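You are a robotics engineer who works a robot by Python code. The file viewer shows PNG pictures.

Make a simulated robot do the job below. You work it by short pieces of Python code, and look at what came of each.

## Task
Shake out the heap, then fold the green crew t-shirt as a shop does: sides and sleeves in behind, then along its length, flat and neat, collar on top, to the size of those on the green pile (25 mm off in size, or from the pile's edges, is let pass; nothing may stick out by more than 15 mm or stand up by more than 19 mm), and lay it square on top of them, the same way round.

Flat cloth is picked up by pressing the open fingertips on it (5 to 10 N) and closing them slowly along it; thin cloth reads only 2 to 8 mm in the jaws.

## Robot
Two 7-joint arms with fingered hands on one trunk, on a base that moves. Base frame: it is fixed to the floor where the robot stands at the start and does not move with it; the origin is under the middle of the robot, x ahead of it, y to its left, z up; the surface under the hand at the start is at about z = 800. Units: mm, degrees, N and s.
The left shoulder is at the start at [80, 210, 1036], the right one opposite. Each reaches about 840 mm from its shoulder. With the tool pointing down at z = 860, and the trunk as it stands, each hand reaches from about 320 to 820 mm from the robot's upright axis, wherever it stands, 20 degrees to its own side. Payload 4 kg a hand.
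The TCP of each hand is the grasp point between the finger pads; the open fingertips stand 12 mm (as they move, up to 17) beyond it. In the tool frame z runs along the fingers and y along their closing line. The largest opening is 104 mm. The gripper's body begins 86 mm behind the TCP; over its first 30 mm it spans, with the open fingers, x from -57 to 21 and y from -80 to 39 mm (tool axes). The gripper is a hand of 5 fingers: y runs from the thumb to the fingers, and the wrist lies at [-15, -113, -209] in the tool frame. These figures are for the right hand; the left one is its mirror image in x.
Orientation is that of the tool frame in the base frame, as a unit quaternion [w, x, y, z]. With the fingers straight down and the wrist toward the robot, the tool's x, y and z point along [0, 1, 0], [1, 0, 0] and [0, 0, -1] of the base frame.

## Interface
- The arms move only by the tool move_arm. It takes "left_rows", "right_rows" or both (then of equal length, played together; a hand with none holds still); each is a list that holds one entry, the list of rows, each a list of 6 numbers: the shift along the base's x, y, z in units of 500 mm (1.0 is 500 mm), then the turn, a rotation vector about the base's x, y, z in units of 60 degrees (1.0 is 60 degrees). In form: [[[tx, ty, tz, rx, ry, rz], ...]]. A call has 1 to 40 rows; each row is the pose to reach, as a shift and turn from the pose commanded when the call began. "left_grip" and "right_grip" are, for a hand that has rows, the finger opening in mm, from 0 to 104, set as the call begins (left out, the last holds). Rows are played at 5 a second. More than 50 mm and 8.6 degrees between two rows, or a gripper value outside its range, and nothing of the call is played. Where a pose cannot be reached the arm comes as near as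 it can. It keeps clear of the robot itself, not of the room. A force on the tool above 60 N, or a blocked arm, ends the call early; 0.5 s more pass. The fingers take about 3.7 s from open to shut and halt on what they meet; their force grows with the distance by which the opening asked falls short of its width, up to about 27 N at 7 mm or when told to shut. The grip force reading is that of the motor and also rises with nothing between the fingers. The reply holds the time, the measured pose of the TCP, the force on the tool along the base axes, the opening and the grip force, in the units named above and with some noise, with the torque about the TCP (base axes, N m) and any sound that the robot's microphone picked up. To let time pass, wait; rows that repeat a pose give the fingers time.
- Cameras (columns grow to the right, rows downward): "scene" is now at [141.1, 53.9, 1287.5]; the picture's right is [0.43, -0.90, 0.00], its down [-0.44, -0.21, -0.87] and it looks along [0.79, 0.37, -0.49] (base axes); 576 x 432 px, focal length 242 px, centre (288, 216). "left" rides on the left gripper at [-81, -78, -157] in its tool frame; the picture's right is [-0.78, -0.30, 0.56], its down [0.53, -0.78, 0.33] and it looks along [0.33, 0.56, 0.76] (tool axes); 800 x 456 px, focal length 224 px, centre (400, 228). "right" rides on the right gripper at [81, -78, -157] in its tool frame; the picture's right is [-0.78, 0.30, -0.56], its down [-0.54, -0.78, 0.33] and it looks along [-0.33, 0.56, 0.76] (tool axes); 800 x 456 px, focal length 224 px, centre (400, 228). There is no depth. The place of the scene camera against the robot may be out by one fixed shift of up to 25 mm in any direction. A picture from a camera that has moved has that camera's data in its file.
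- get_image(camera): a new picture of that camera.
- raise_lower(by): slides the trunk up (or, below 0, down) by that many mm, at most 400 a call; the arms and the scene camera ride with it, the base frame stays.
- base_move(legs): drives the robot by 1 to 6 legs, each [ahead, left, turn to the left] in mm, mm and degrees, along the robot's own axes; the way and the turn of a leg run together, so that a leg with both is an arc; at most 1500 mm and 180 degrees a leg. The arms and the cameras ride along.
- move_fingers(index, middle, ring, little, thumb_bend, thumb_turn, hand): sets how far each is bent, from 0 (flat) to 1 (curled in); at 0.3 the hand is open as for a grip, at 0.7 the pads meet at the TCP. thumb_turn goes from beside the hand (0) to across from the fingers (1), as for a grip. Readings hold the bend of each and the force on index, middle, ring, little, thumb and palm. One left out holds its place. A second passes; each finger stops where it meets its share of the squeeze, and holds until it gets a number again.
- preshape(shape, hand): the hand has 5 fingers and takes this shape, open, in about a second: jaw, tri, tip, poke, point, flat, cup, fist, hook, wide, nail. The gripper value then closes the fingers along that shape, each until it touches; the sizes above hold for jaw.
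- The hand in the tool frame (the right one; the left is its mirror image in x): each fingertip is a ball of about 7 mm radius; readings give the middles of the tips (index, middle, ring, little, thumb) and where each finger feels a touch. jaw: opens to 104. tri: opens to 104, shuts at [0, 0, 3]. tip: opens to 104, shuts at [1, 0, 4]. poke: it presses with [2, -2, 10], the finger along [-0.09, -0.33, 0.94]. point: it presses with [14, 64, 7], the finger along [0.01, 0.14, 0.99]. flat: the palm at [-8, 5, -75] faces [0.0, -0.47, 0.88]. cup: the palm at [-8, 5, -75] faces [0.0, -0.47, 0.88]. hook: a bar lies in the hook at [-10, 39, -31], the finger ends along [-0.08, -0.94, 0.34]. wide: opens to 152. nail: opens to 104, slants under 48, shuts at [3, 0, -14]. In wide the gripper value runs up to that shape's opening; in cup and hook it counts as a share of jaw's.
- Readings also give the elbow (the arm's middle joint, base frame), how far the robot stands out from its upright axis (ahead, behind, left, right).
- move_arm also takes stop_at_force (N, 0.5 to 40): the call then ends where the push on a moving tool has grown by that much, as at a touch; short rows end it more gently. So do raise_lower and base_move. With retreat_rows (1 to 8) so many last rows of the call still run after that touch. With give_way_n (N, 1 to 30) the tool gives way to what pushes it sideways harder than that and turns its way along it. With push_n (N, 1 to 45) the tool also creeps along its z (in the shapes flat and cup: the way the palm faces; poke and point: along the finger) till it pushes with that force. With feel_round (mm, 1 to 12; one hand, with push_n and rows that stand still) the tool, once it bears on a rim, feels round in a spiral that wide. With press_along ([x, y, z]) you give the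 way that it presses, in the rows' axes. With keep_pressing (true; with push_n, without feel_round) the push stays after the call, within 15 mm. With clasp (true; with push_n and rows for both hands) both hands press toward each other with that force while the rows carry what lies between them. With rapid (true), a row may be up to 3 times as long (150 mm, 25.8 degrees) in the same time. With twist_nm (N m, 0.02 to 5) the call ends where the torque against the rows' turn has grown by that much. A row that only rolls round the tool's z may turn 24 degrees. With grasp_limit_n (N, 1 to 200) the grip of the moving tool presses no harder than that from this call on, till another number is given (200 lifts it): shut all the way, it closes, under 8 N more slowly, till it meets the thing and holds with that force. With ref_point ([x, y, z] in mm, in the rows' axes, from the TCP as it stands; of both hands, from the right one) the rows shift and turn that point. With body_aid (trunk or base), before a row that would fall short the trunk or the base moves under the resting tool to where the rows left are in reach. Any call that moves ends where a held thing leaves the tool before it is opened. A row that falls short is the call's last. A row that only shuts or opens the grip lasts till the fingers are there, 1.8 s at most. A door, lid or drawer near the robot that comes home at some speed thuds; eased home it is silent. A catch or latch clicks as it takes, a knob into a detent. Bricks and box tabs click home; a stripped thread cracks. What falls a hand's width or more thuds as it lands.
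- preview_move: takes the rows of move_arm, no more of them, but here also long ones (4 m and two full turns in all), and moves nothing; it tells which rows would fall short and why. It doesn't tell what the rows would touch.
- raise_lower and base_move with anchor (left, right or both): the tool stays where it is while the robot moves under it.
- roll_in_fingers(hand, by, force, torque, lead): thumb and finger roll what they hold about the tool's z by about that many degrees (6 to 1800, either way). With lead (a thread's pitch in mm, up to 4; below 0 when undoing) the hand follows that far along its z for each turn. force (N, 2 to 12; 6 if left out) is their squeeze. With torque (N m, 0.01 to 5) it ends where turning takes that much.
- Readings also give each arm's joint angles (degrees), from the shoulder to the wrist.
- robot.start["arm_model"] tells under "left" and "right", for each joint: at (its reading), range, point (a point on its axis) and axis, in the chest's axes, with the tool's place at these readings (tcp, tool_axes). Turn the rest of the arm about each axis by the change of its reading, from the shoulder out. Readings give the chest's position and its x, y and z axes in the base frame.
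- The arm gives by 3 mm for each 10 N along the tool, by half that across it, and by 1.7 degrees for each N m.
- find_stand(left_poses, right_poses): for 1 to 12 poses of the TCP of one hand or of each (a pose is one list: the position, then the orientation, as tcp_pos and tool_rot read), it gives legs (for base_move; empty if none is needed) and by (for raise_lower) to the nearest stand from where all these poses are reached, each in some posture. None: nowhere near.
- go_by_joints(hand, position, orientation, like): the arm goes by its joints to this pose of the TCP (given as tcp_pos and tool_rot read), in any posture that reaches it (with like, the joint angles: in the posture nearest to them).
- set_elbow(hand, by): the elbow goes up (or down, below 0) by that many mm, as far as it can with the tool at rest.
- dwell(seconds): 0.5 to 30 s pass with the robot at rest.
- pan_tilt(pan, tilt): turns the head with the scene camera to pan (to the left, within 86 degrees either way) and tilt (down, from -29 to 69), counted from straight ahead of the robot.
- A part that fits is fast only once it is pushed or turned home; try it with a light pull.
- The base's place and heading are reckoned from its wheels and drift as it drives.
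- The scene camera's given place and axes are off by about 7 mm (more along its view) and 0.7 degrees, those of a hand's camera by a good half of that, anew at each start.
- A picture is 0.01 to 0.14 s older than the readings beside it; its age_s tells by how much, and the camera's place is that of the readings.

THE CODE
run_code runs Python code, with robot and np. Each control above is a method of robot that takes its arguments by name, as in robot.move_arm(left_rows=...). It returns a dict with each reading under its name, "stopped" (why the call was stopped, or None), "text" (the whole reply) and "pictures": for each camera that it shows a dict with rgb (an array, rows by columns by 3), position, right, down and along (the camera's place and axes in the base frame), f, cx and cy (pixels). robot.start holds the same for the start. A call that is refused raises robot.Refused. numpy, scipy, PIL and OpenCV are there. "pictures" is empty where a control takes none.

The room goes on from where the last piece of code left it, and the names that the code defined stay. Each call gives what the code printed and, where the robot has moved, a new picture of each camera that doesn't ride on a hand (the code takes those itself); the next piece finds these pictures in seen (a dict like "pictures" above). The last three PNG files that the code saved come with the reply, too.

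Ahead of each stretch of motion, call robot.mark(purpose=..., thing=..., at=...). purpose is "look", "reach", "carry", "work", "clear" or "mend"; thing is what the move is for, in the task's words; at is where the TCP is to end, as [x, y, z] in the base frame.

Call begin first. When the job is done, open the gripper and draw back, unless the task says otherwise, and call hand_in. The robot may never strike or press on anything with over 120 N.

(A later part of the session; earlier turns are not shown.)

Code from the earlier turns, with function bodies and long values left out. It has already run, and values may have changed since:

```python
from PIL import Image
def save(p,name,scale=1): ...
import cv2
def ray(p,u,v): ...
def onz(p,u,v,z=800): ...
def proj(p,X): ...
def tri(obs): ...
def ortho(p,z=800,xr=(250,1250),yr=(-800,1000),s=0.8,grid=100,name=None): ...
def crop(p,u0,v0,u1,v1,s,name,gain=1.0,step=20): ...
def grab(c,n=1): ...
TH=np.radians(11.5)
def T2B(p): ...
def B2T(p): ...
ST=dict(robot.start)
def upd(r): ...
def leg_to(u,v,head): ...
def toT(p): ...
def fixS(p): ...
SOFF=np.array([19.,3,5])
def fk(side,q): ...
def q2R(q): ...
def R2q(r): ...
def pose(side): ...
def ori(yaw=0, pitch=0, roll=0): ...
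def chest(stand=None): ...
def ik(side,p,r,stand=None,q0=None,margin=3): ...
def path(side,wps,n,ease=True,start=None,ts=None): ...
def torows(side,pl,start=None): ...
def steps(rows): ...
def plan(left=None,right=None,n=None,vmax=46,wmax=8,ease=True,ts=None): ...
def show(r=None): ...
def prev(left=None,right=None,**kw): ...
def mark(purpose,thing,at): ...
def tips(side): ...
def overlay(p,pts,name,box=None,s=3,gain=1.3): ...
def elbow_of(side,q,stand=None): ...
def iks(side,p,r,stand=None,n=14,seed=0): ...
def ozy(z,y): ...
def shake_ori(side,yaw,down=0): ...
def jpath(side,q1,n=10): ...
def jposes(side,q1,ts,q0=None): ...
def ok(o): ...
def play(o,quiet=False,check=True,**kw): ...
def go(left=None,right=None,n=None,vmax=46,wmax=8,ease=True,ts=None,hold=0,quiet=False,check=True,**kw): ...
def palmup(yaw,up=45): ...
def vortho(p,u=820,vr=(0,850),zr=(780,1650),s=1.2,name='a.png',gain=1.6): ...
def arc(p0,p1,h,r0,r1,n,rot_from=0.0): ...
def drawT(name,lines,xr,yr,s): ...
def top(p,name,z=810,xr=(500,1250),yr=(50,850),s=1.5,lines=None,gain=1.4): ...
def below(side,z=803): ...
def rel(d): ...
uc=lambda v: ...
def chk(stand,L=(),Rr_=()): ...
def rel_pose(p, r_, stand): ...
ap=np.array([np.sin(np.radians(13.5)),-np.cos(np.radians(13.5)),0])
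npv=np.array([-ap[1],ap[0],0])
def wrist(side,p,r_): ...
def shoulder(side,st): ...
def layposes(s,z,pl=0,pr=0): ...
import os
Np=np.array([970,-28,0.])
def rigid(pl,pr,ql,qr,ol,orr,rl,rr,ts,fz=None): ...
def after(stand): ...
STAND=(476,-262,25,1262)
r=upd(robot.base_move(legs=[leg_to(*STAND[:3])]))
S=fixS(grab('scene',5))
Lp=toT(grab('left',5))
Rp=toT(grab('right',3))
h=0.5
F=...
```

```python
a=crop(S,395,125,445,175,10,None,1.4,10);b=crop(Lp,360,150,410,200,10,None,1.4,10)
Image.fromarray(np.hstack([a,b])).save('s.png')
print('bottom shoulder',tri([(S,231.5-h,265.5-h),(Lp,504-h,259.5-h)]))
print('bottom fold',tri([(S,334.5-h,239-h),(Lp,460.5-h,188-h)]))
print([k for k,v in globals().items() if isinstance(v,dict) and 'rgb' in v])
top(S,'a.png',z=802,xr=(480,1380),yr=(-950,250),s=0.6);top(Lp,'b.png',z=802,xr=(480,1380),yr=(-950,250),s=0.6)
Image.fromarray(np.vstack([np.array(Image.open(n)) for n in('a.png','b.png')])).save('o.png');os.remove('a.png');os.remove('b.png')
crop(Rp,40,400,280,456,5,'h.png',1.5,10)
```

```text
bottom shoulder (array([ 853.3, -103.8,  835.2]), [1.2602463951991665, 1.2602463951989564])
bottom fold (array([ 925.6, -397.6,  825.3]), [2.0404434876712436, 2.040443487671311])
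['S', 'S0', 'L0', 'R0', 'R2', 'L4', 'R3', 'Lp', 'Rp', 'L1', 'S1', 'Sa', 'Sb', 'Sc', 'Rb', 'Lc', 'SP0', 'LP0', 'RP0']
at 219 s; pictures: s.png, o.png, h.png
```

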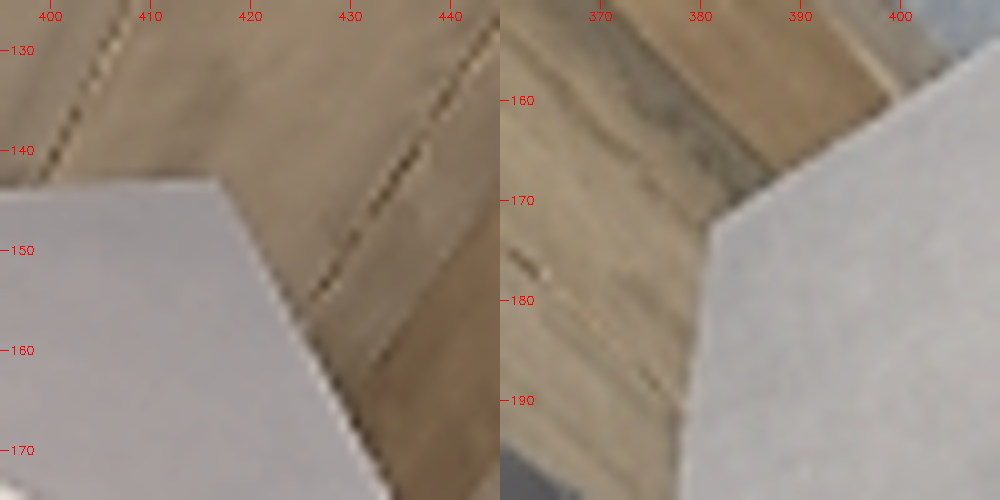

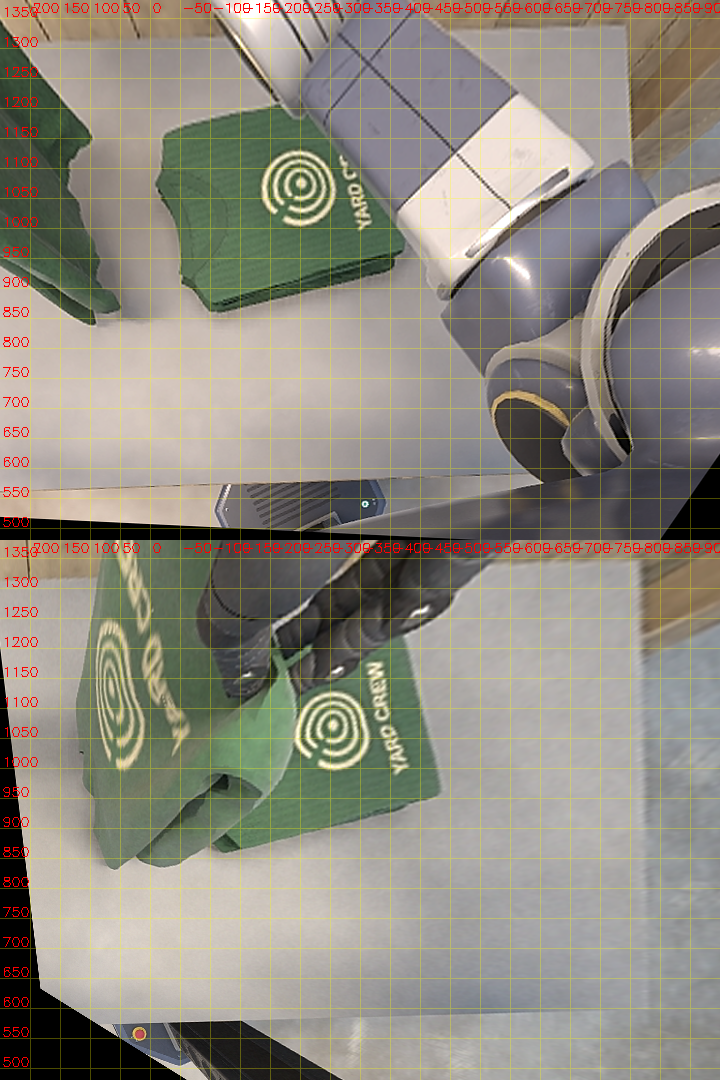

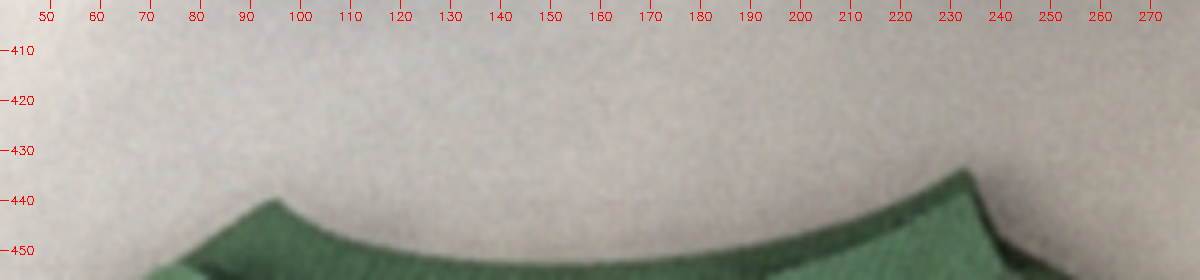

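```python
print('table corner',tri([(S,416.7-h,142.7-h),(Lp,381.2-h,172.5-h)]))
print('neck far top',tri([(S,208.7-h,206-h),(Rp,233-h,437.5-h)]))
print('neck near bottom',tri([(S,217-h,251-h),(Rp,95-h,439.7-h)]))
print('SOFF',SOFF)
for z in(802,):
    for nm,p,pts in(('S',S,[(416.7,142.7),(434,175)]),('L',Lp,[(381.2,172.5),(533,76)])):
        print(nm,[onz(p,u-h,v-h,z) for u,v in pts])
```

```text
table corner (array([1320.4, -773.7,  825.5]), [2.7890861007666485, 2.789086100766624])
neck far top (array([1042.8,  -19.1,  844.8]), [2.4650644044149854, 2.4650644044149206])
neck near bottom (array([907. , -50.8, 809.9]), [1.8624802164353278, 1.8624802164351386])
SOFF [19.  3.  5.]
S [array([1342.1, -791.5,  802. ]), array([1173. , -798.9,  802. ])]
L [array([1351.8, -822.8,  802. ]), array([ 594.3, -822.7,  802. ])]
at 219 s; pictures: none, as the robot has not moved
```

```python
Np=np.array([979,-40,0.]);a15=np.radians(15);ap=np.array([np.sin(a15),-np.cos(a15),0]);npv=np.array([np.cos(a15),np.sin(a15),0])
def sn(p): d=np.array(p,float)-Np; return np.array([d@ap,d@npv,p[2]]).round(1)
def P_(s,n,z): return Np+ap*s+npv*n+[0,0,z]
def lay(s,z,pl,pr,n=-2,dl=6,yl=-76,yr=94,w=88.5):
    return (P_(s+dl/2,n-w,z),ori(yl,pl)),(P_(s-dl/2,n+w,z),ori(yr,pr))
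print(sn(pose('left')[0]),sn(pose('right')[0]))
K=[lay(-105,1150,13,12,n=6,dl=0,yr=92),lay(-65,1126,12,12,n=2,dl=3,yr=92),lay(-10,1116,10,12,n=-1),lay(60,1112,8,12),lay(130,1098,5,12),lay(190,1066,3,14),lay(240,1025,0,16)]
L=[k[0] for k in K];Rr=[k[1] for k in K]
o=plan(L,Rr,vmax=24);print(len(o['left_rows'][0]),ok(o))
chk(None,L,Rr)
c,Rc=chest();hd=np.degrees(np.arctan2(Rc[1,0],Rc[0,0]));print(c,hd)
for zt in(1212,1180):
  for pl,pr in((0,20),(-8,25),(-12,30)):
    k=lay(350,870,pl,pr);print(zt,pl,pr);chk((c[0]-2,c[1],hd,zt),[k[0]],[k[1]])
```

```text
[-137.1  -78.5 1181.1] [-132.8   99.  1181. ]
20 (True, 'every row is in reach')
   left [ 872.1   40.1 1150. ] err 0.0 [23.0, 66.0, -29.0, 73.0, 91.0, -112.0, -56.0] elbow [ 630.3  168.8 1123.4]
   left [ 879.    -1.1 1126. ] err 0.0 [20.0, 62.0, -32.0, 78.0, 88.0, -108.0, -53.0] elbow [ 633.1  152.9 1105.4]
   left [ 890.7  -56.4 1116. ] err 0.0 [14.0, 61.0, -35.0, 81.0, 85.0, -103.0, -48.0] elbow [ 649.3  133.7 1102. ]
   left [ 907.9 -124.3 1112. ] err 0.0 [6.0, 63.0, -38.0, 80.0, 80.0, -97.0, -42.0] elbow [ 676.4  106.7 1109.9]
   left [ 926.  -191.9 1098. ] err 0.0 [-4.0, 65.0, -42.0, 75.0, 75.0, -91.0, -38.0] elbow [ 703.2   71.7 1121.7]
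   left [ 941.5 -249.8 1066. ] err 0.0 [-13.0, 65.0, -45.0, 68.0, 71.0, -85.0, -37.0] elbow [ 717.7   35.8 1124.3]
   left [ 954.5 -298.1 1025. ] err 0.0 [-21.0, 66.0, -48.0, 59.0, 68.0, -78.0, -37.0] elbow [ 727.4   -1.9 1128.1]
   right [1043.1   85.9 1150. ] err 0.0 [-8.0, 79.0, -18.0, 39.0, 53.0, -79.0, -41.0] elbow [ 885.7 -261.4 1184.9]
   right [1049.2   47.7 1126. ] err 0.0 [-3.0, 72.0, -18.0, 48.0, 54.0, -82.0, -42.0] elbow [ 887.9 -287.7 1150.8]
   right [1060.2   -4.8 1116. ] err 0.0 [3.0, 68.0, -17.0, 54.0, 56.0, -88.0, -46.0] elbow [ 892.  -317.1 1131.4]
   right [1077.3  -72.7 1112. ] err 0.0 [10.0, 65.0, -15.0, 59.0, 59.0, -94.0, -50.0] elbow [ 895.3 -352.5 1116.5]
   right [1095.4 -140.3 1098. ] err 0.0 [17.0, 62.0, -13.0, 61.0, 60.0, -99.0, -55.0] elbow [ 894.6 -386.2 1104.6]
   right [1111.  -198.2 1066. ] err 0.0 [24.0, 59.0, -11.0, 60.0, 62.0, -101.0, -64.0] elbow [ 885.3 -415.1 1087.7]
   right [1123.9 -246.5 1025. ] err 0.0 [29.0, 56.0, -10.0, 55.0, 63.0, -101.0, -74.0] elbow [ 875.5 -436.9 1075.8]
[ 479.2 -258.1 1262. ] 25.283954041032064
1212 0 20
   left [ 982.9 -404.4  870. ] err 0.0 [-47.0, 68.0, -28.0, 20.0, 55.0, -61.0, -54.0] elbow [ 716.4 -129.3 1084.2]
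   right [1152.4 -352.8  870. ] err 0.0 [39.0, 61.0, -8.0, 22.0, 62.0, -98.0, -104.0] elbow [ 884.2 -477.9 1047.4]
1212 -8 25
   left [ 982.9 -404.4  870. ] err 2.3 [-53.0, 76.0, -16.0, 5.0, 39.0, -62.0, -54.0] elbow [ 716.1 -166.8 1121.6]
   right [1152.4 -352.8  870. ] err 0.0 [39.0, 63.0, -2.0, 15.0, 60.0, -99.0, -109.0] elbow [ 891.  -476.3 1057.3]
1212 -12 30
   left [ 982.9 -404.4  870. ] err 8.7 [-54.0, 77.0, -17.0, 5.0, 36.0, -63.0, -51.0] elbow [ 714.6 -171.7 1124.4]
   right [1152.4 -352.8  870. ] err 1.1 [39.0, 66.0, 3.0, 5.0, 59.0, -98.0, -115.0] elbow [ 898.8 -480.6 1072.7]
1180 0 20
   left [ 982.9 -404.4  870. ] err 0.0 [-45.0, 69.0, -31.0, 24.0, 56.0, -65.0, -50.0] elbow [ 722.1 -121.7 1058.8]
   right [1152.4 -352.8  870. ] err 0.0 [39.0, 61.0, -9.0, 28.0, 64.0, -101.0, -99.0] elbow [ 883.3 -480.8 1015.2]
1180 -8 25
   left [ 982.9 -404.4  870. ] err 0.0 [-53.0, 78.0, -19.0, 8.0, 41.0, -66.0, -52.0] elbow [ 720.3 -164.1 1097.9]
   right [1152.4 -352.8  870. ] err 0.0 [40.0, 62.0, -7.0, 23.0, 66.0, -101.0, -102.0] elbow [ 886.2 -482.3 1020.2]
1180 -12 30
   left [ 982.9 -404.4  870. ] err 5.2 [-54.0, 80.0, -18.0, 5.0, 37.0, -66.0, -50.0] elbow [ 718.6 -173.4 1108.1]
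   right [1152.4 -352.8  870. ] err 0.0 [40.0, 64.0, -6.0, 16.0, 69.0, -102.0, -107.0] elbow [ 890.7 -485.9 1028.9]
at 219 s; pictures: scene
```

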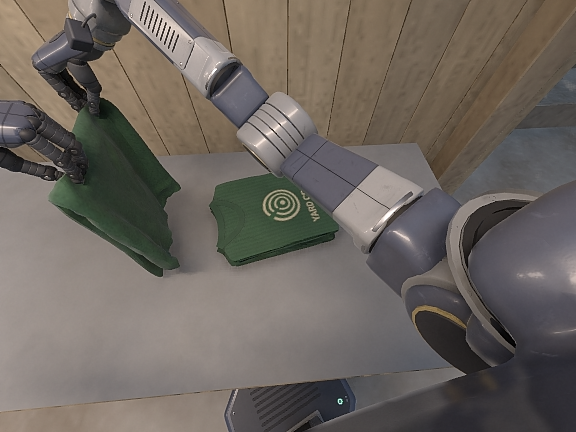

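```python
for d_ in(110,140):
  st=(c[0]-2+ap[0]*d_*0.8,c[1]+ap[1]*d_,hd,1262);print(st)
  ks=[lay(-45+d_,1114,10,12),lay(240,1025,0,16),lay(350,870,-8,20),lay(350,870,-15,25),lay(350,870,-25,30),lay(380,900,-15,25)]
  chk(st,[k[0] for k in ks],[k[1] for k in ks])
print([onz(S,u,v,802) for u,v in[(100,404),(250,392),(400,377)]])
print([onz(Lp,u,v,802) for u,v in[(714,265),(790,338)]], 'column foot',[onz(Lp,u,v,150) for u,v in[(720,262),(754,240)]])
```

```text
(np.float64(499.93633419920724), np.float64(-364.3626832304758), np.float64(25.283954041032064), 1262)
   left [ 909.2 -129.1 1114. ] err 0.0 [14.0, 59.0, -27.0, 79.0, 81.0, -109.0, -52.0] elbow [ 670.5   19.5 1092.6]
   left [ 954.5 -298.1 1025. ] err 0.0 [-8.0, 57.0, -40.0, 72.0, 64.0, -91.0, -43.0] elbow [ 711.8  -59.5 1085.9]
   left [ 982.9 -404.4  870. ] err 0.0 [-30.0, 57.0, -45.0, 39.0, 58.0, -67.0, -49.0] elbow [ 728.8 -150.9 1089. ]
   left [ 982.9 -404.4  870. ] err 0.0 [-35.0, 62.0, -47.0, 33.0, 56.0, -70.0, -46.0] elbow [ 739.9 -171.7 1108.3]
   left [ 982.9 -404.4  870. ] err 0.0 [-44.0, 69.0, -49.0, 18.0, 54.0, -72.0, -46.0] elbow [ 748.8 -216.  1141.5]
   left [ 990.7 -433.4  900. ] err 0.0 [-40.0, 67.0, -46.0, 27.0, 57.0, -71.0, -45.0] elbow [ 749.4 -198.1 1133.5]
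   right [1078.6  -77.5 1114. ] err 0.0 [-0.0, 70.0, -19.0, 48.0, 57.0, -83.0, -45.0] elbow [ 914.9 -408.9 1144.4]
   right [1123.9 -246.5 1025. ] err 0.0 [19.0, 54.0, -14.0, 58.0, 63.0, -91.0, -65.0] elbow [ 893.1 -503.6 1069.5]
   right [1152.4 -352.8  870. ] err 0.0 [29.0, 50.0, -11.0, 31.0, 66.0, -87.0, -99.0] elbow [ 880.6 -541.8 1055.5]
   right [1152.4 -352.8  870. ] err 0.0 [30.0, 51.0, -9.0, 26.0, 69.0, -88.0, -103.0] elbow [ 883.8 -542.8 1058.9]
   right [1152.4 -352.8  870. ] err 0.0 [30.0, 53.0, -7.0, 20.0, 72.0, -89.0, -109.0] elbow [ 889.5 -543.8 1065.5]
   right [1160.1 -381.8  900. ] err 0.0 [33.0, 53.0, -9.0, 28.0, 68.0, -92.0, -101.0] elbow [ 889.2 -556.2 1066.8]
(np.float64(506.14799128166777), np.float64(-393.34045801914783), np.float64(25.283954041032064), 1262)
   left [ 916.9 -158.1 1114. ] err 0.0 [13.0, 59.0, -27.0, 79.0, 81.0, -109.0, -52.0] elbow [ 677.6   -9.8 1093.3]
   left [ 954.5 -298.1 1025. ] err 0.0 [-4.0, 55.0, -39.0, 75.0, 65.0, -93.0, -45.0] elbow [ 707.8  -74.6 1080.3]
   left [ 982.9 -404.4  870. ] err 0.0 [-25.0, 54.0, -46.0, 46.0, 57.0, -70.0, -49.0] elbow [ 725.4 -156.8 1076.7]
   left [ 982.9 -404.4  870. ] err 0.0 [-29.0, 58.0, -48.0, 41.0, 55.0, -73.0, -46.0] elbow [ 738.4 -173.8 1093.8]
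   left [ 982.9 -404.4  870. ] err 0.0 [-37.0, 64.0, -50.0, 30.0, 53.0, -76.0, -44.0] elbow [ 752.3 -208.4 1120.9]
   left [ 990.7 -433.4  900. ] err 0.0 [-34.0, 63.0, -47.0, 36.0, 56.0, -74.0, -44.0] elbow [ 750.9 -196.7 1115.9]
   right [1086.4 -106.5 1114. ] err 0.0 [-0.0, 71.0, -19.0, 48.0, 57.0, -83.0, -46.0] elbow [ 921.4 -437.4 1145.4]
   right [1123.9 -246.5 1025. ] err 0.0 [16.0, 54.0, -15.0, 58.0, 62.0, -89.0, -63.0] elbow [ 898.9 -520.  1070.7]
   right [1152.4 -352.8  870. ] err 0.0 [26.0, 49.0, -11.0, 34.0, 66.0, -85.0, -96.0] elbow [ 881.4 -559.5 1049.1]
   right [1152.4 -352.8  870. ] err 0.0 [27.0, 49.0, -9.0, 30.0, 69.0, -86.0, -100.0] elbow [ 883.1 -560.4 1050.9]
   right [1152.4 -352.8  870. ] err 0.0 [27.0, 50.0, -7.0, 24.0, 72.0, -87.0, -105.0] elbow [ 887.1 -560.9 1055.1]
   right [1160.1 -381.8  900. ] err 0.0 [30.0, 51.0, -9.0, 33.0, 69.0, -90.0, -98.0] elbow [ 888.2 -573.4 1057.1]
[array([561.2, 163.8, 802. ]), array([ 566.8, -160.5,  802. ]), array([ 578.2, -501.3,  802. ])]
[array([579.8, -22.8, 802. ]), array([573.8,  77. , 802. ])] column foot [array([ 332.8, -264.7,  150. ]), array([ 231.8, -315.1,  150. ])]
at 219 s; pictures: none, as the robot has not moved
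```

```python
K=[lay(-105,1151,13,12,n=9,dl=0,yr=92),lay(-72,1126,12,12,n=7,dl=3,yr=93),lay(-48,1116,11,12,n=6)]
L=[k[0] for k in K];Rr=[k[1] for k in K]
mark('carry','green crew t-shirt',P_(72,-90,1116))
r=go(L,Rr,vmax=20)
S=fixS(grab('scene',1));Lp=toT(grab('left',1)); Rp=toT(grab('right',1))
a=crop(S,60,90,360,300,4,'s.png',1.4,20)
Image.fromarray(np.clip(np.vstack([Lp['rgb'],Rp['rgb']])*1.3,0,255).astype(np.uint8)).resize((1200,1368),Image.BICUBIC).save('h.png')
```

```text
t 222.0 stopped None
left [ 887.5  -17.9 1115.6] z [0.05, -0.19, -0.98] y [0.24, -0.95, 0.2] F [ 0.8  2.6 -2.6] open 2.4 grip 27.0 ff [0.0, 0.1, 0.1, 0.0, 0.0, 0.0] q [28.0, 69.0, -52.0, 79.0, 101.0, -93.0, -53.0]
right [1056.7   34.4 1116. ] z [-0.01, 0.21, -0.98] y [-0.07, 0.98, 0.21] F [-0.1  0.5  0.7] open 0.0 grip 27.1 ff [0.1, 0.0, 0.0, 0.0, 0.0, 0.0] q [1.0, 72.0, -24.0, 48.0, 61.0, -82.0, -45.0]
chest [ 479.1 -258.3 1261.1]
["left joints allow a turn about the tool's z of: [110.0, -220.0]", "right joints allow a turn about the tool's z of: [140.0, -30.0]"]
at 223 s; pictures: scene, s.png, h.png
```

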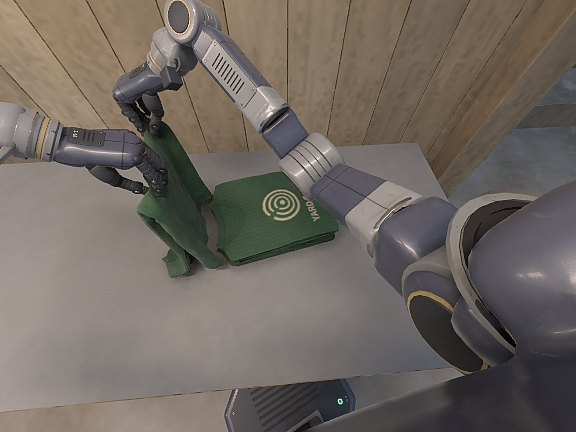

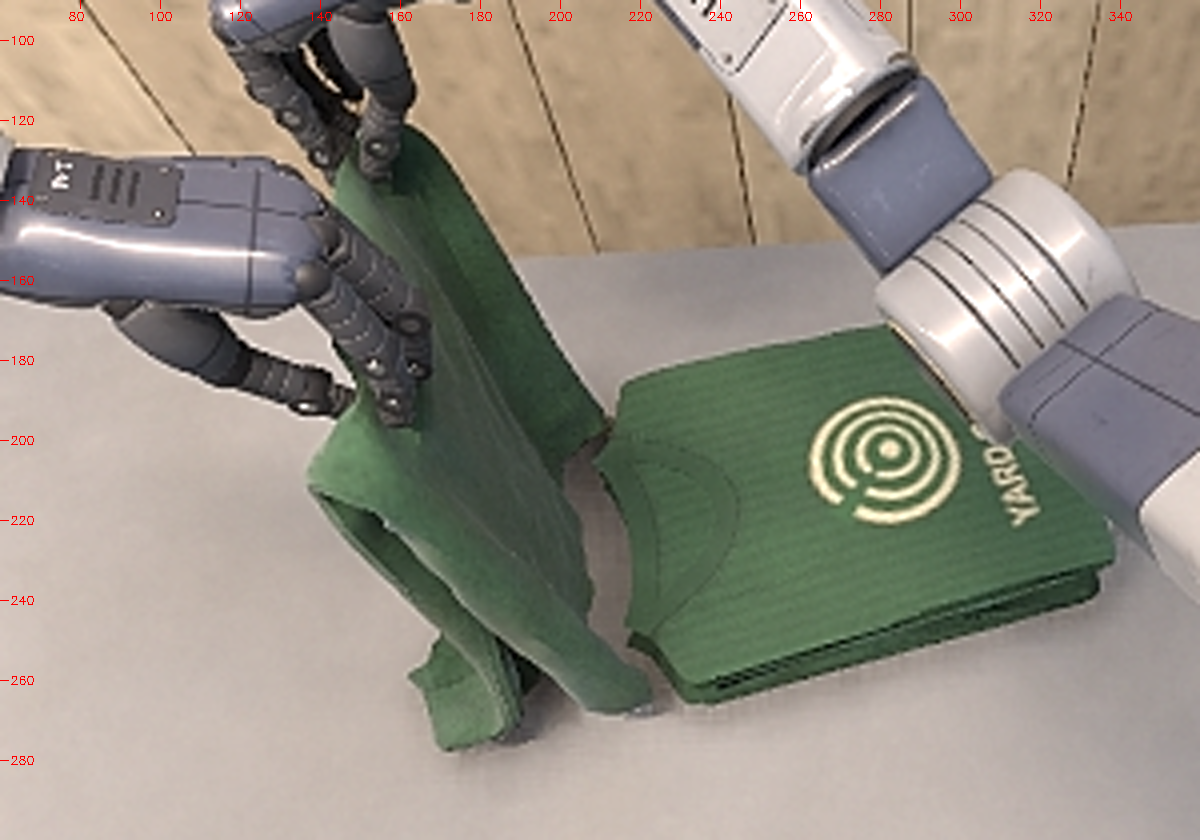

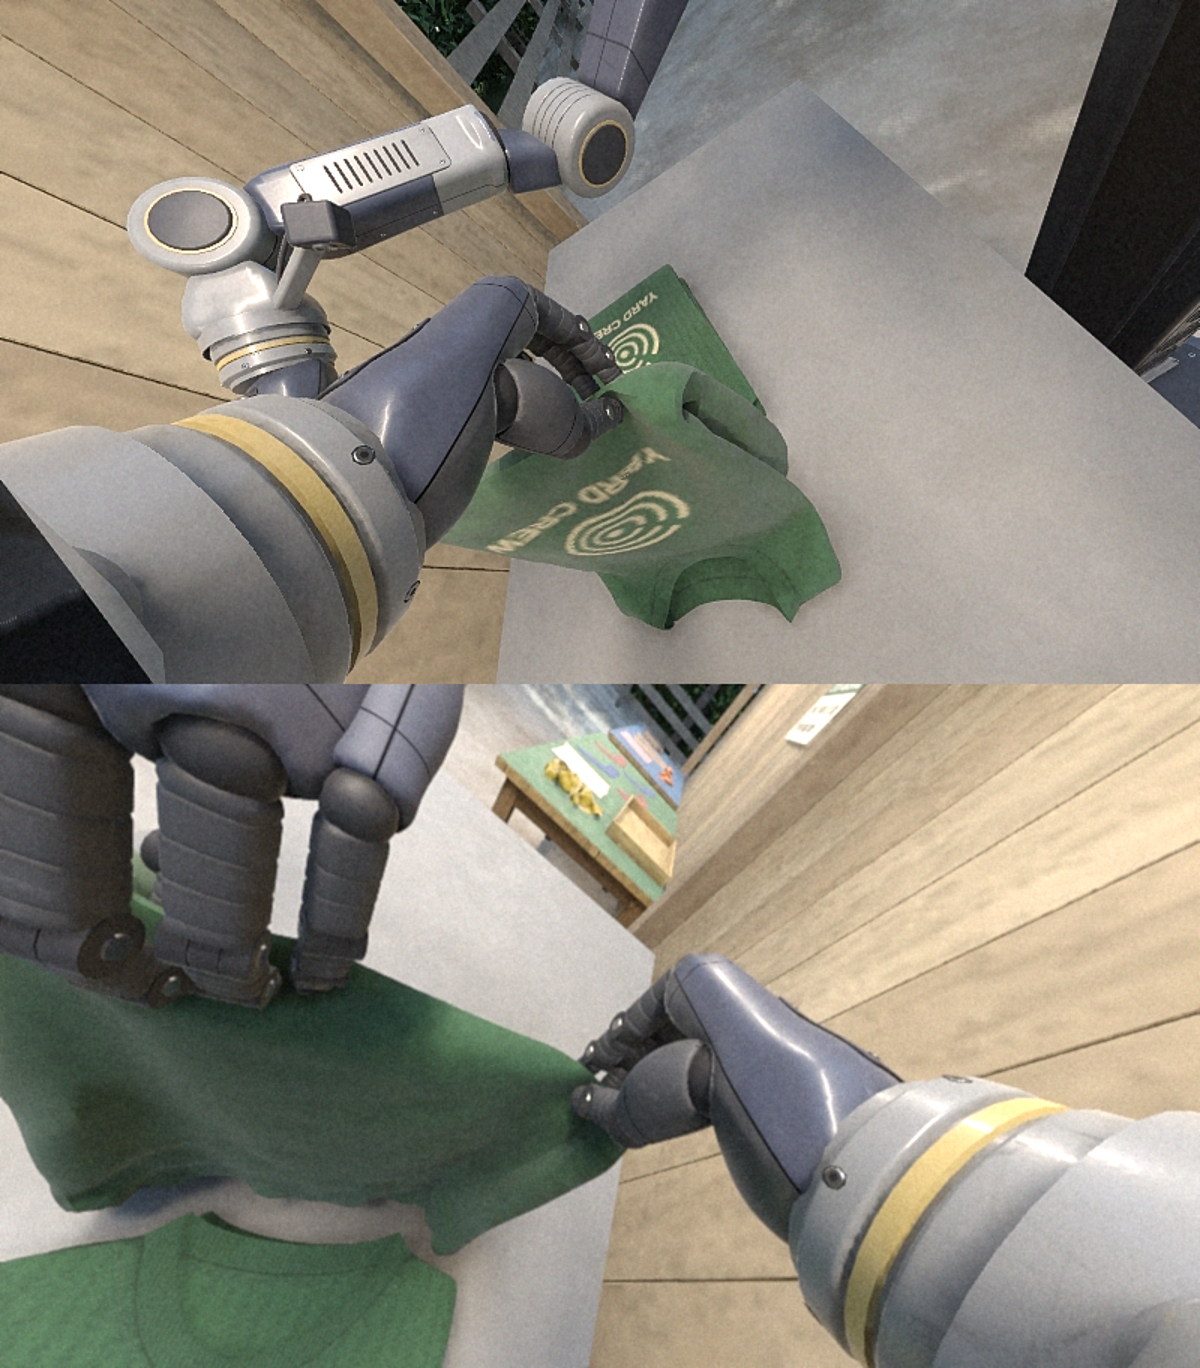

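```python
S=fixS(grab('scene',4));Lp=toT(grab('left',4)); Rp=toT(grab('right',4))
SP1,LP1,RP1=S,Lp,Rp
crop(S,150,170,260,290,8,'s.png',1.5,10)
crop(Lp,380,290,580,440,6,'h.png',1.4,10)
crop(Rp,0,280,340,456,4,'o.png',1.5,20)
```

```text
at 223 s; pictures: s.png, h.png, o.png
```

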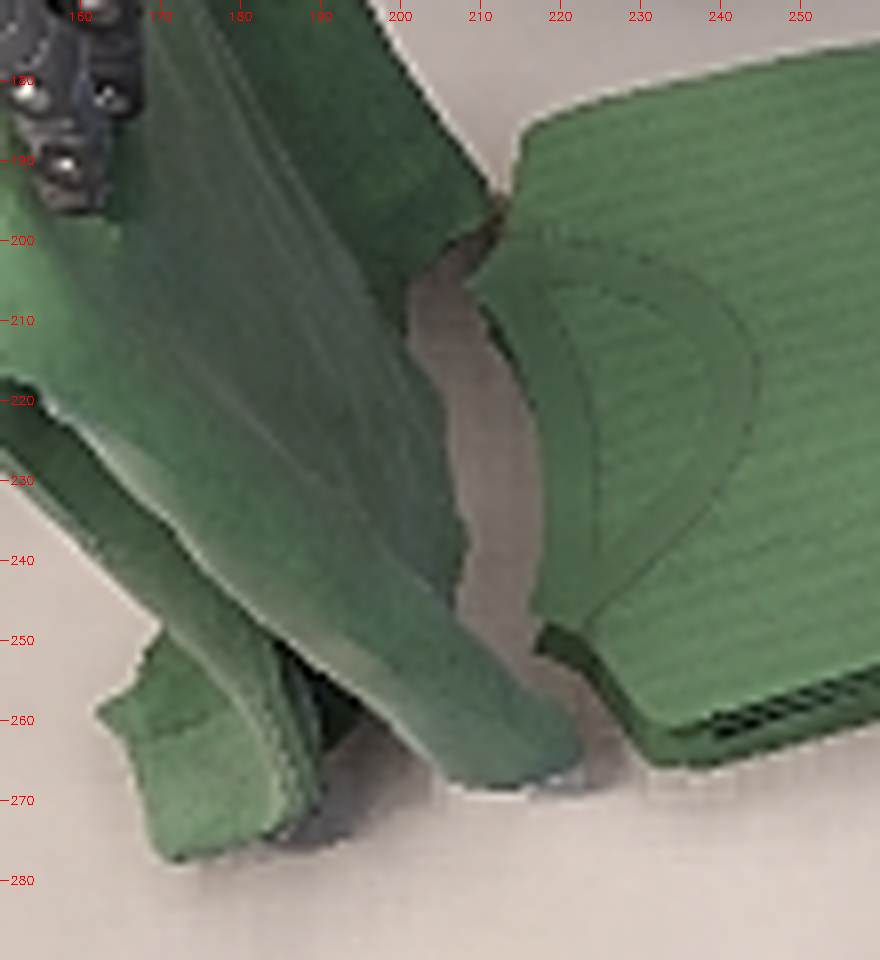

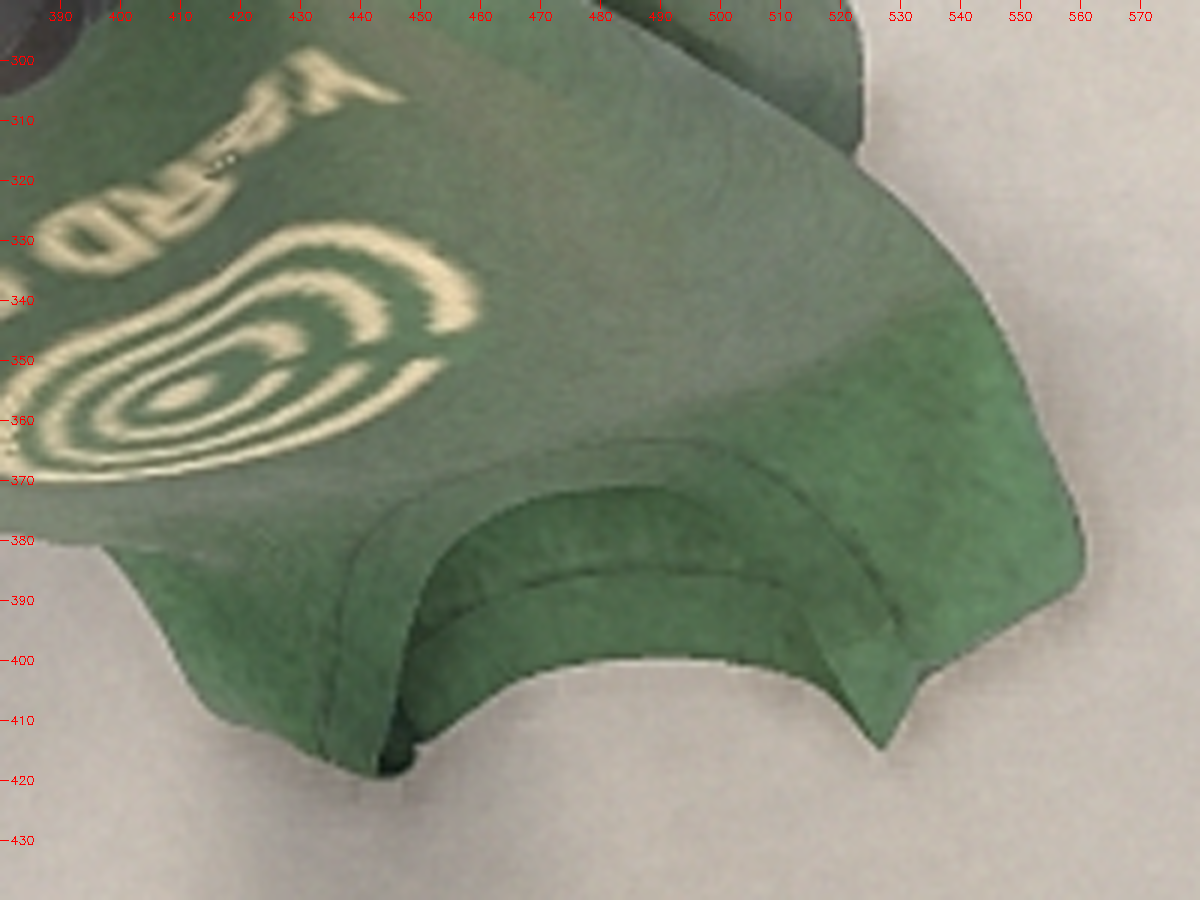

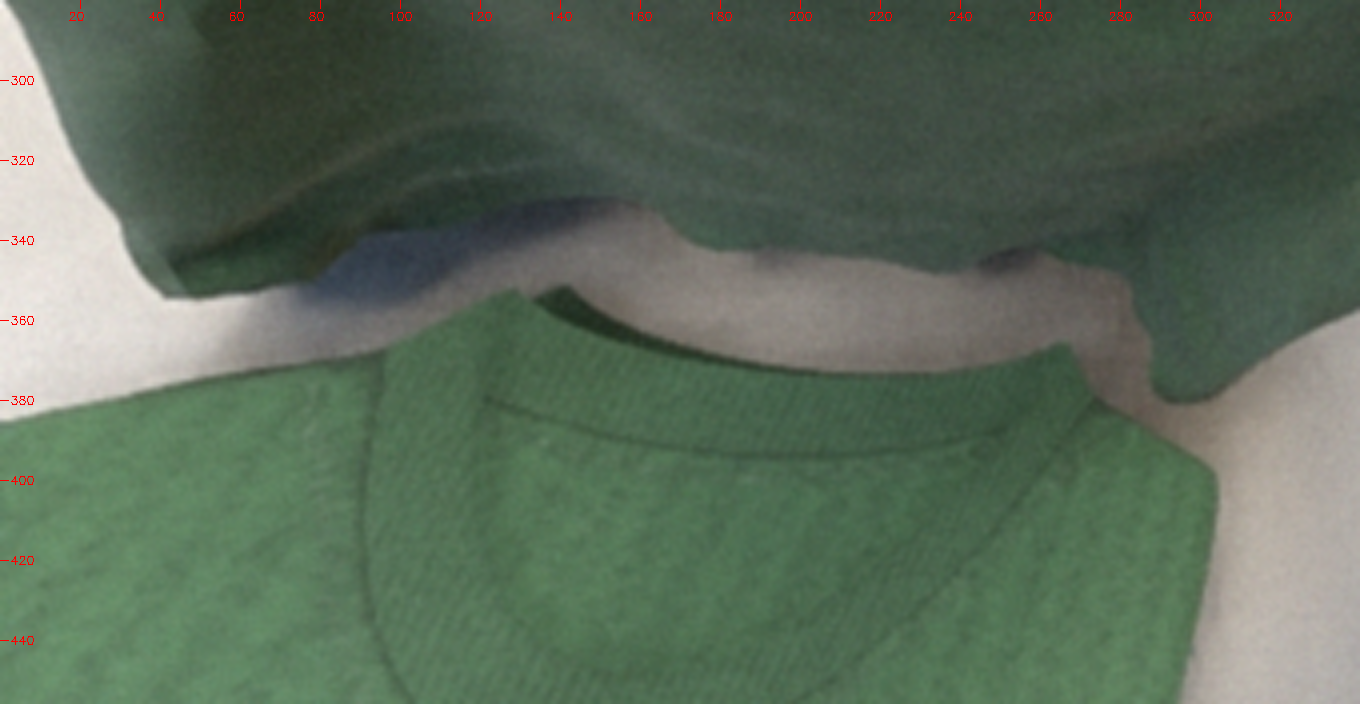

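```python
def T(nm,*a):
    p,e=tri([(q,u-h,v-h) for q,u,v in a]);print(nm,sn(p),np.round(e,1));return p
T('neck near',(S,162,259),(Lp,526.8,415));T('shoulder near',(S,171,277.5),(Lp,560.5,386))
T('hem near',(S,222.5,266),(Rp,42,354));T('hem far',(S,212.5,195.5),(Rp,293,380.5))
T('pile nn',(S,216.5,246.5),(Rp,129,352.5));T('pile nf',(S,208.5,205.7),(Rp,266,366));T('pile sf',(S,215.8,185.8),(Rp,304,399));T('pile low nn',(S,217,251),(Rp,141,351.5))
for nm,(u,v) in dict(neckfar=(443,419.5),shfar=(416,409),necknear=(526.8,415),shnear=(560.5,386)).items(): print(nm,sn(onz(Lp,u,v,808)))
```

```text
neck near [-149.3  -58.7  831.8] [2.6 2.6]
shoulder near [-131.4 -116.3  824. ] [2.9 2.9]
hem near [   6.6 -136.2  841.6] [0.1 0.1]
hem far [ 13.3 109.4 838.6] [2.2 2.2]
pile nn [ -0.2 -77.  846.6] [1.4 1.4]
pile nf [ -1.1  64.2 850.9] [0.9 0.9]
pile sf [ 33.6 123.6 863.7] [1. 1.]
pile low nn [ -6.3 -73.4 812.4] [1. 1.]
neckfar [-124.7   85.   808. ]
shfar [-98.9 135.3 808. ]
necknear [-148.2  -50.9  808. ]
shnear [-129.4 -112.4  808. ]
at 223 s; pictures: none, as the robot has not moved
```

```python
c,Rc=chest();hd=np.degrees(np.arctan2(Rc[1,0],Rc[0,0]))
x,y,hh=ST['robot x, y, heading'];b0=B2T([x,y,0]);print(b0,hh-np.degrees(TH))
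tgt=b0+ap*119+npv*(-3)
leg=leg_to(tgt[0],tgt[1],hh-np.degrees(TH));print(tgt,leg)
mark('carry','green crew t-shirt',P_(74,-85,1116))
r=upd(robot.base_move(legs=[leg]));show(r)
print(sn(pose('left')[0]),sn(pose('right')[0]))
S=fixS(grab('scene',4));Lp=toT(grab('left',3)); Rp=toT(grab('right',3))
SP2,LP2,RP2=S,Lp,Rp
a=crop(S,60,90,360,300,4,'s.png',1.4,20)
Image.fromarray(np.clip(np.vstack([Lp['rgb'],Rp['rgb']])*1.3,0,255).astype(np.uint8)).resize((1200,1368),Image.BICUBIC).save('h.png')
```

```text
[ 474.9 -256.2    0. ] 25.5
[ 502.9 -372.     0. ] [-24.635792256257393, -116.46062742363428, 0.0]
t 224.7 stopped None
left [ 915.4 -135.  1115.7] z [0.05, -0.18, -0.98] y [0.24, -0.95, 0.19] F [ 1.5  2.8 -1.6] open 2.4 grip 26.7 ff [0.1, 0.1, 0.0, 0.0, 0.0, 0.1] q [28.0, 69.0, -52.0, 79.0, 101.0, -93.0, -53.0]
right [1085.   -83.  1115.7] z [-0.01, 0.21, -0.98] y [-0.07, 0.98, 0.21] F [0.1 1.6 0.9] open 0.0 grip 26.9 ff [0.0, 0.0, 0.0, 0.0, 0.0, 0.0] q [1.0, 72.0, -24.0, 48.0, 61.0, -82.0, -45.0]
chest [ 507.3 -375.8 1261.1]
[  75.3  -86.1 1115.7] [  69.    91.3 1115.7]
at 225 s; pictures: scene, s.png, h.png
```

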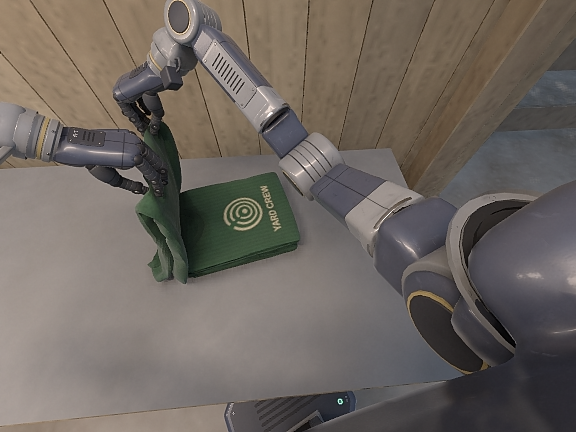

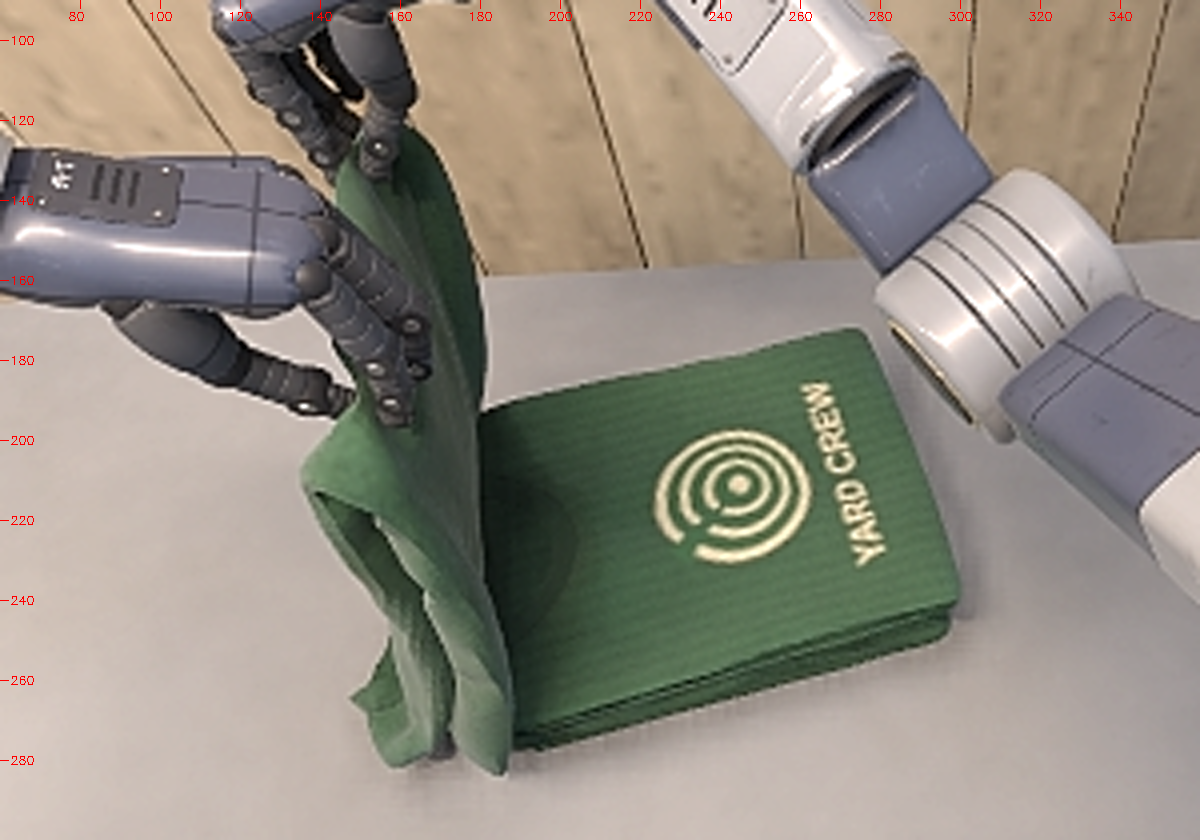

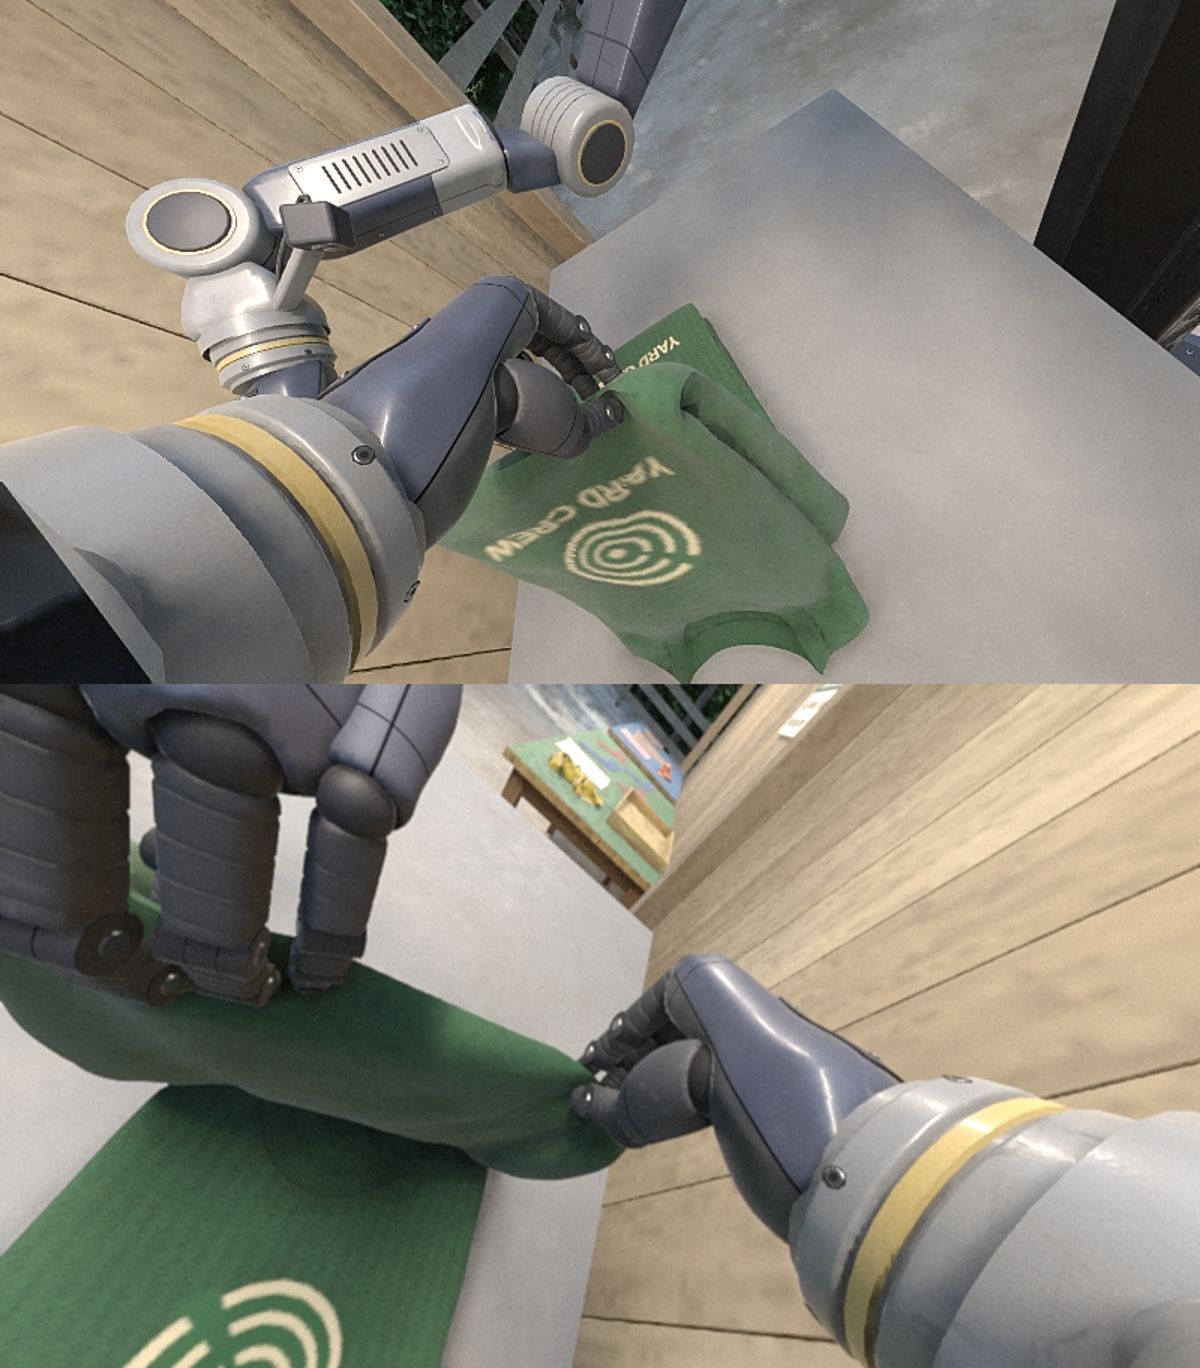

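```python
def psn(p,z,sr=(-110,420),nr=(-220,220),k=2.4,gain=1.5,grid=True,outline=None):
    ss=np.arange(sr[0],sr[1],1/k);nn=np.arange(nr[1],nr[0],-1/k)
    SS,NN=np.meshgrid(ss,nn)
    P=Np+SS[...,None]*ap+NN[...,None]*npv+[0,0,z]
    d=P-p['position'];w=d@p['along'];U=p['cx']+p['f']*(d@p['right'])/w;V=p['cy']+p['f']*(d@p['down'])/w
    U[w<=1]=-9;V[w<=1]=-9
    im=cv2.remap(np.clip(p['rgb']*gain,0,255).astype(np.uint8),(U-0.5).astype(np.float32),(V-0.5).astype(np.float32),cv2.INTER_CUBIC)
    px=lambda s,n:(int(round((s-sr[0])*k)),int(round((nr[1]-n)*k)))
    if grid:
        ov=im.copy()
        for s in range(int(np.ceil(sr[0]/50))*50,sr[1],50): cv2.line(ov,px(s,nr[0]),px(s,nr[1]),(255,255,0),1)
        for n in range(int(np.ceil(nr[0]/50))*50,nr[1],50): cv2.line(ov,px(sr[0],n),px(sr[1],n),(255,255,0),1)
        im=cv2.addWeighted(ov,0.3,im,0.7,0)
        for s in range(int(np.ceil(sr[0]/50))*50,sr[1],50): cv2.putText(im,str(s),(px(s,0)[0]+2,12),0,0.45,(255,0,0),1)
        for n in range(int(np.ceil(nr[0]/50))*50,nr[1],50): cv2.putText(im,str(n),(2,px(0,n)[1]-2),0,0.45,(255,0,0),1)
    if outline is not None: cv2.polylines(im,[np.array([px(*q) for q in outline],np.int32)],True,(255,0,255),1,cv2.LINE_AA)
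    return im
S=fixS(grab('scene',6));SP2=S
Image.fromarray(psn(SP2,849)).save('s.png');Image.fromarray(psn(SP1,849)).save('o.png')
Lp=toT(grab('left',4));crop(Lp,300,190,600,456,4,'h.png',1.4,20)
```

```text
at 225 s; pictures: s.png, o.png, h.png
```

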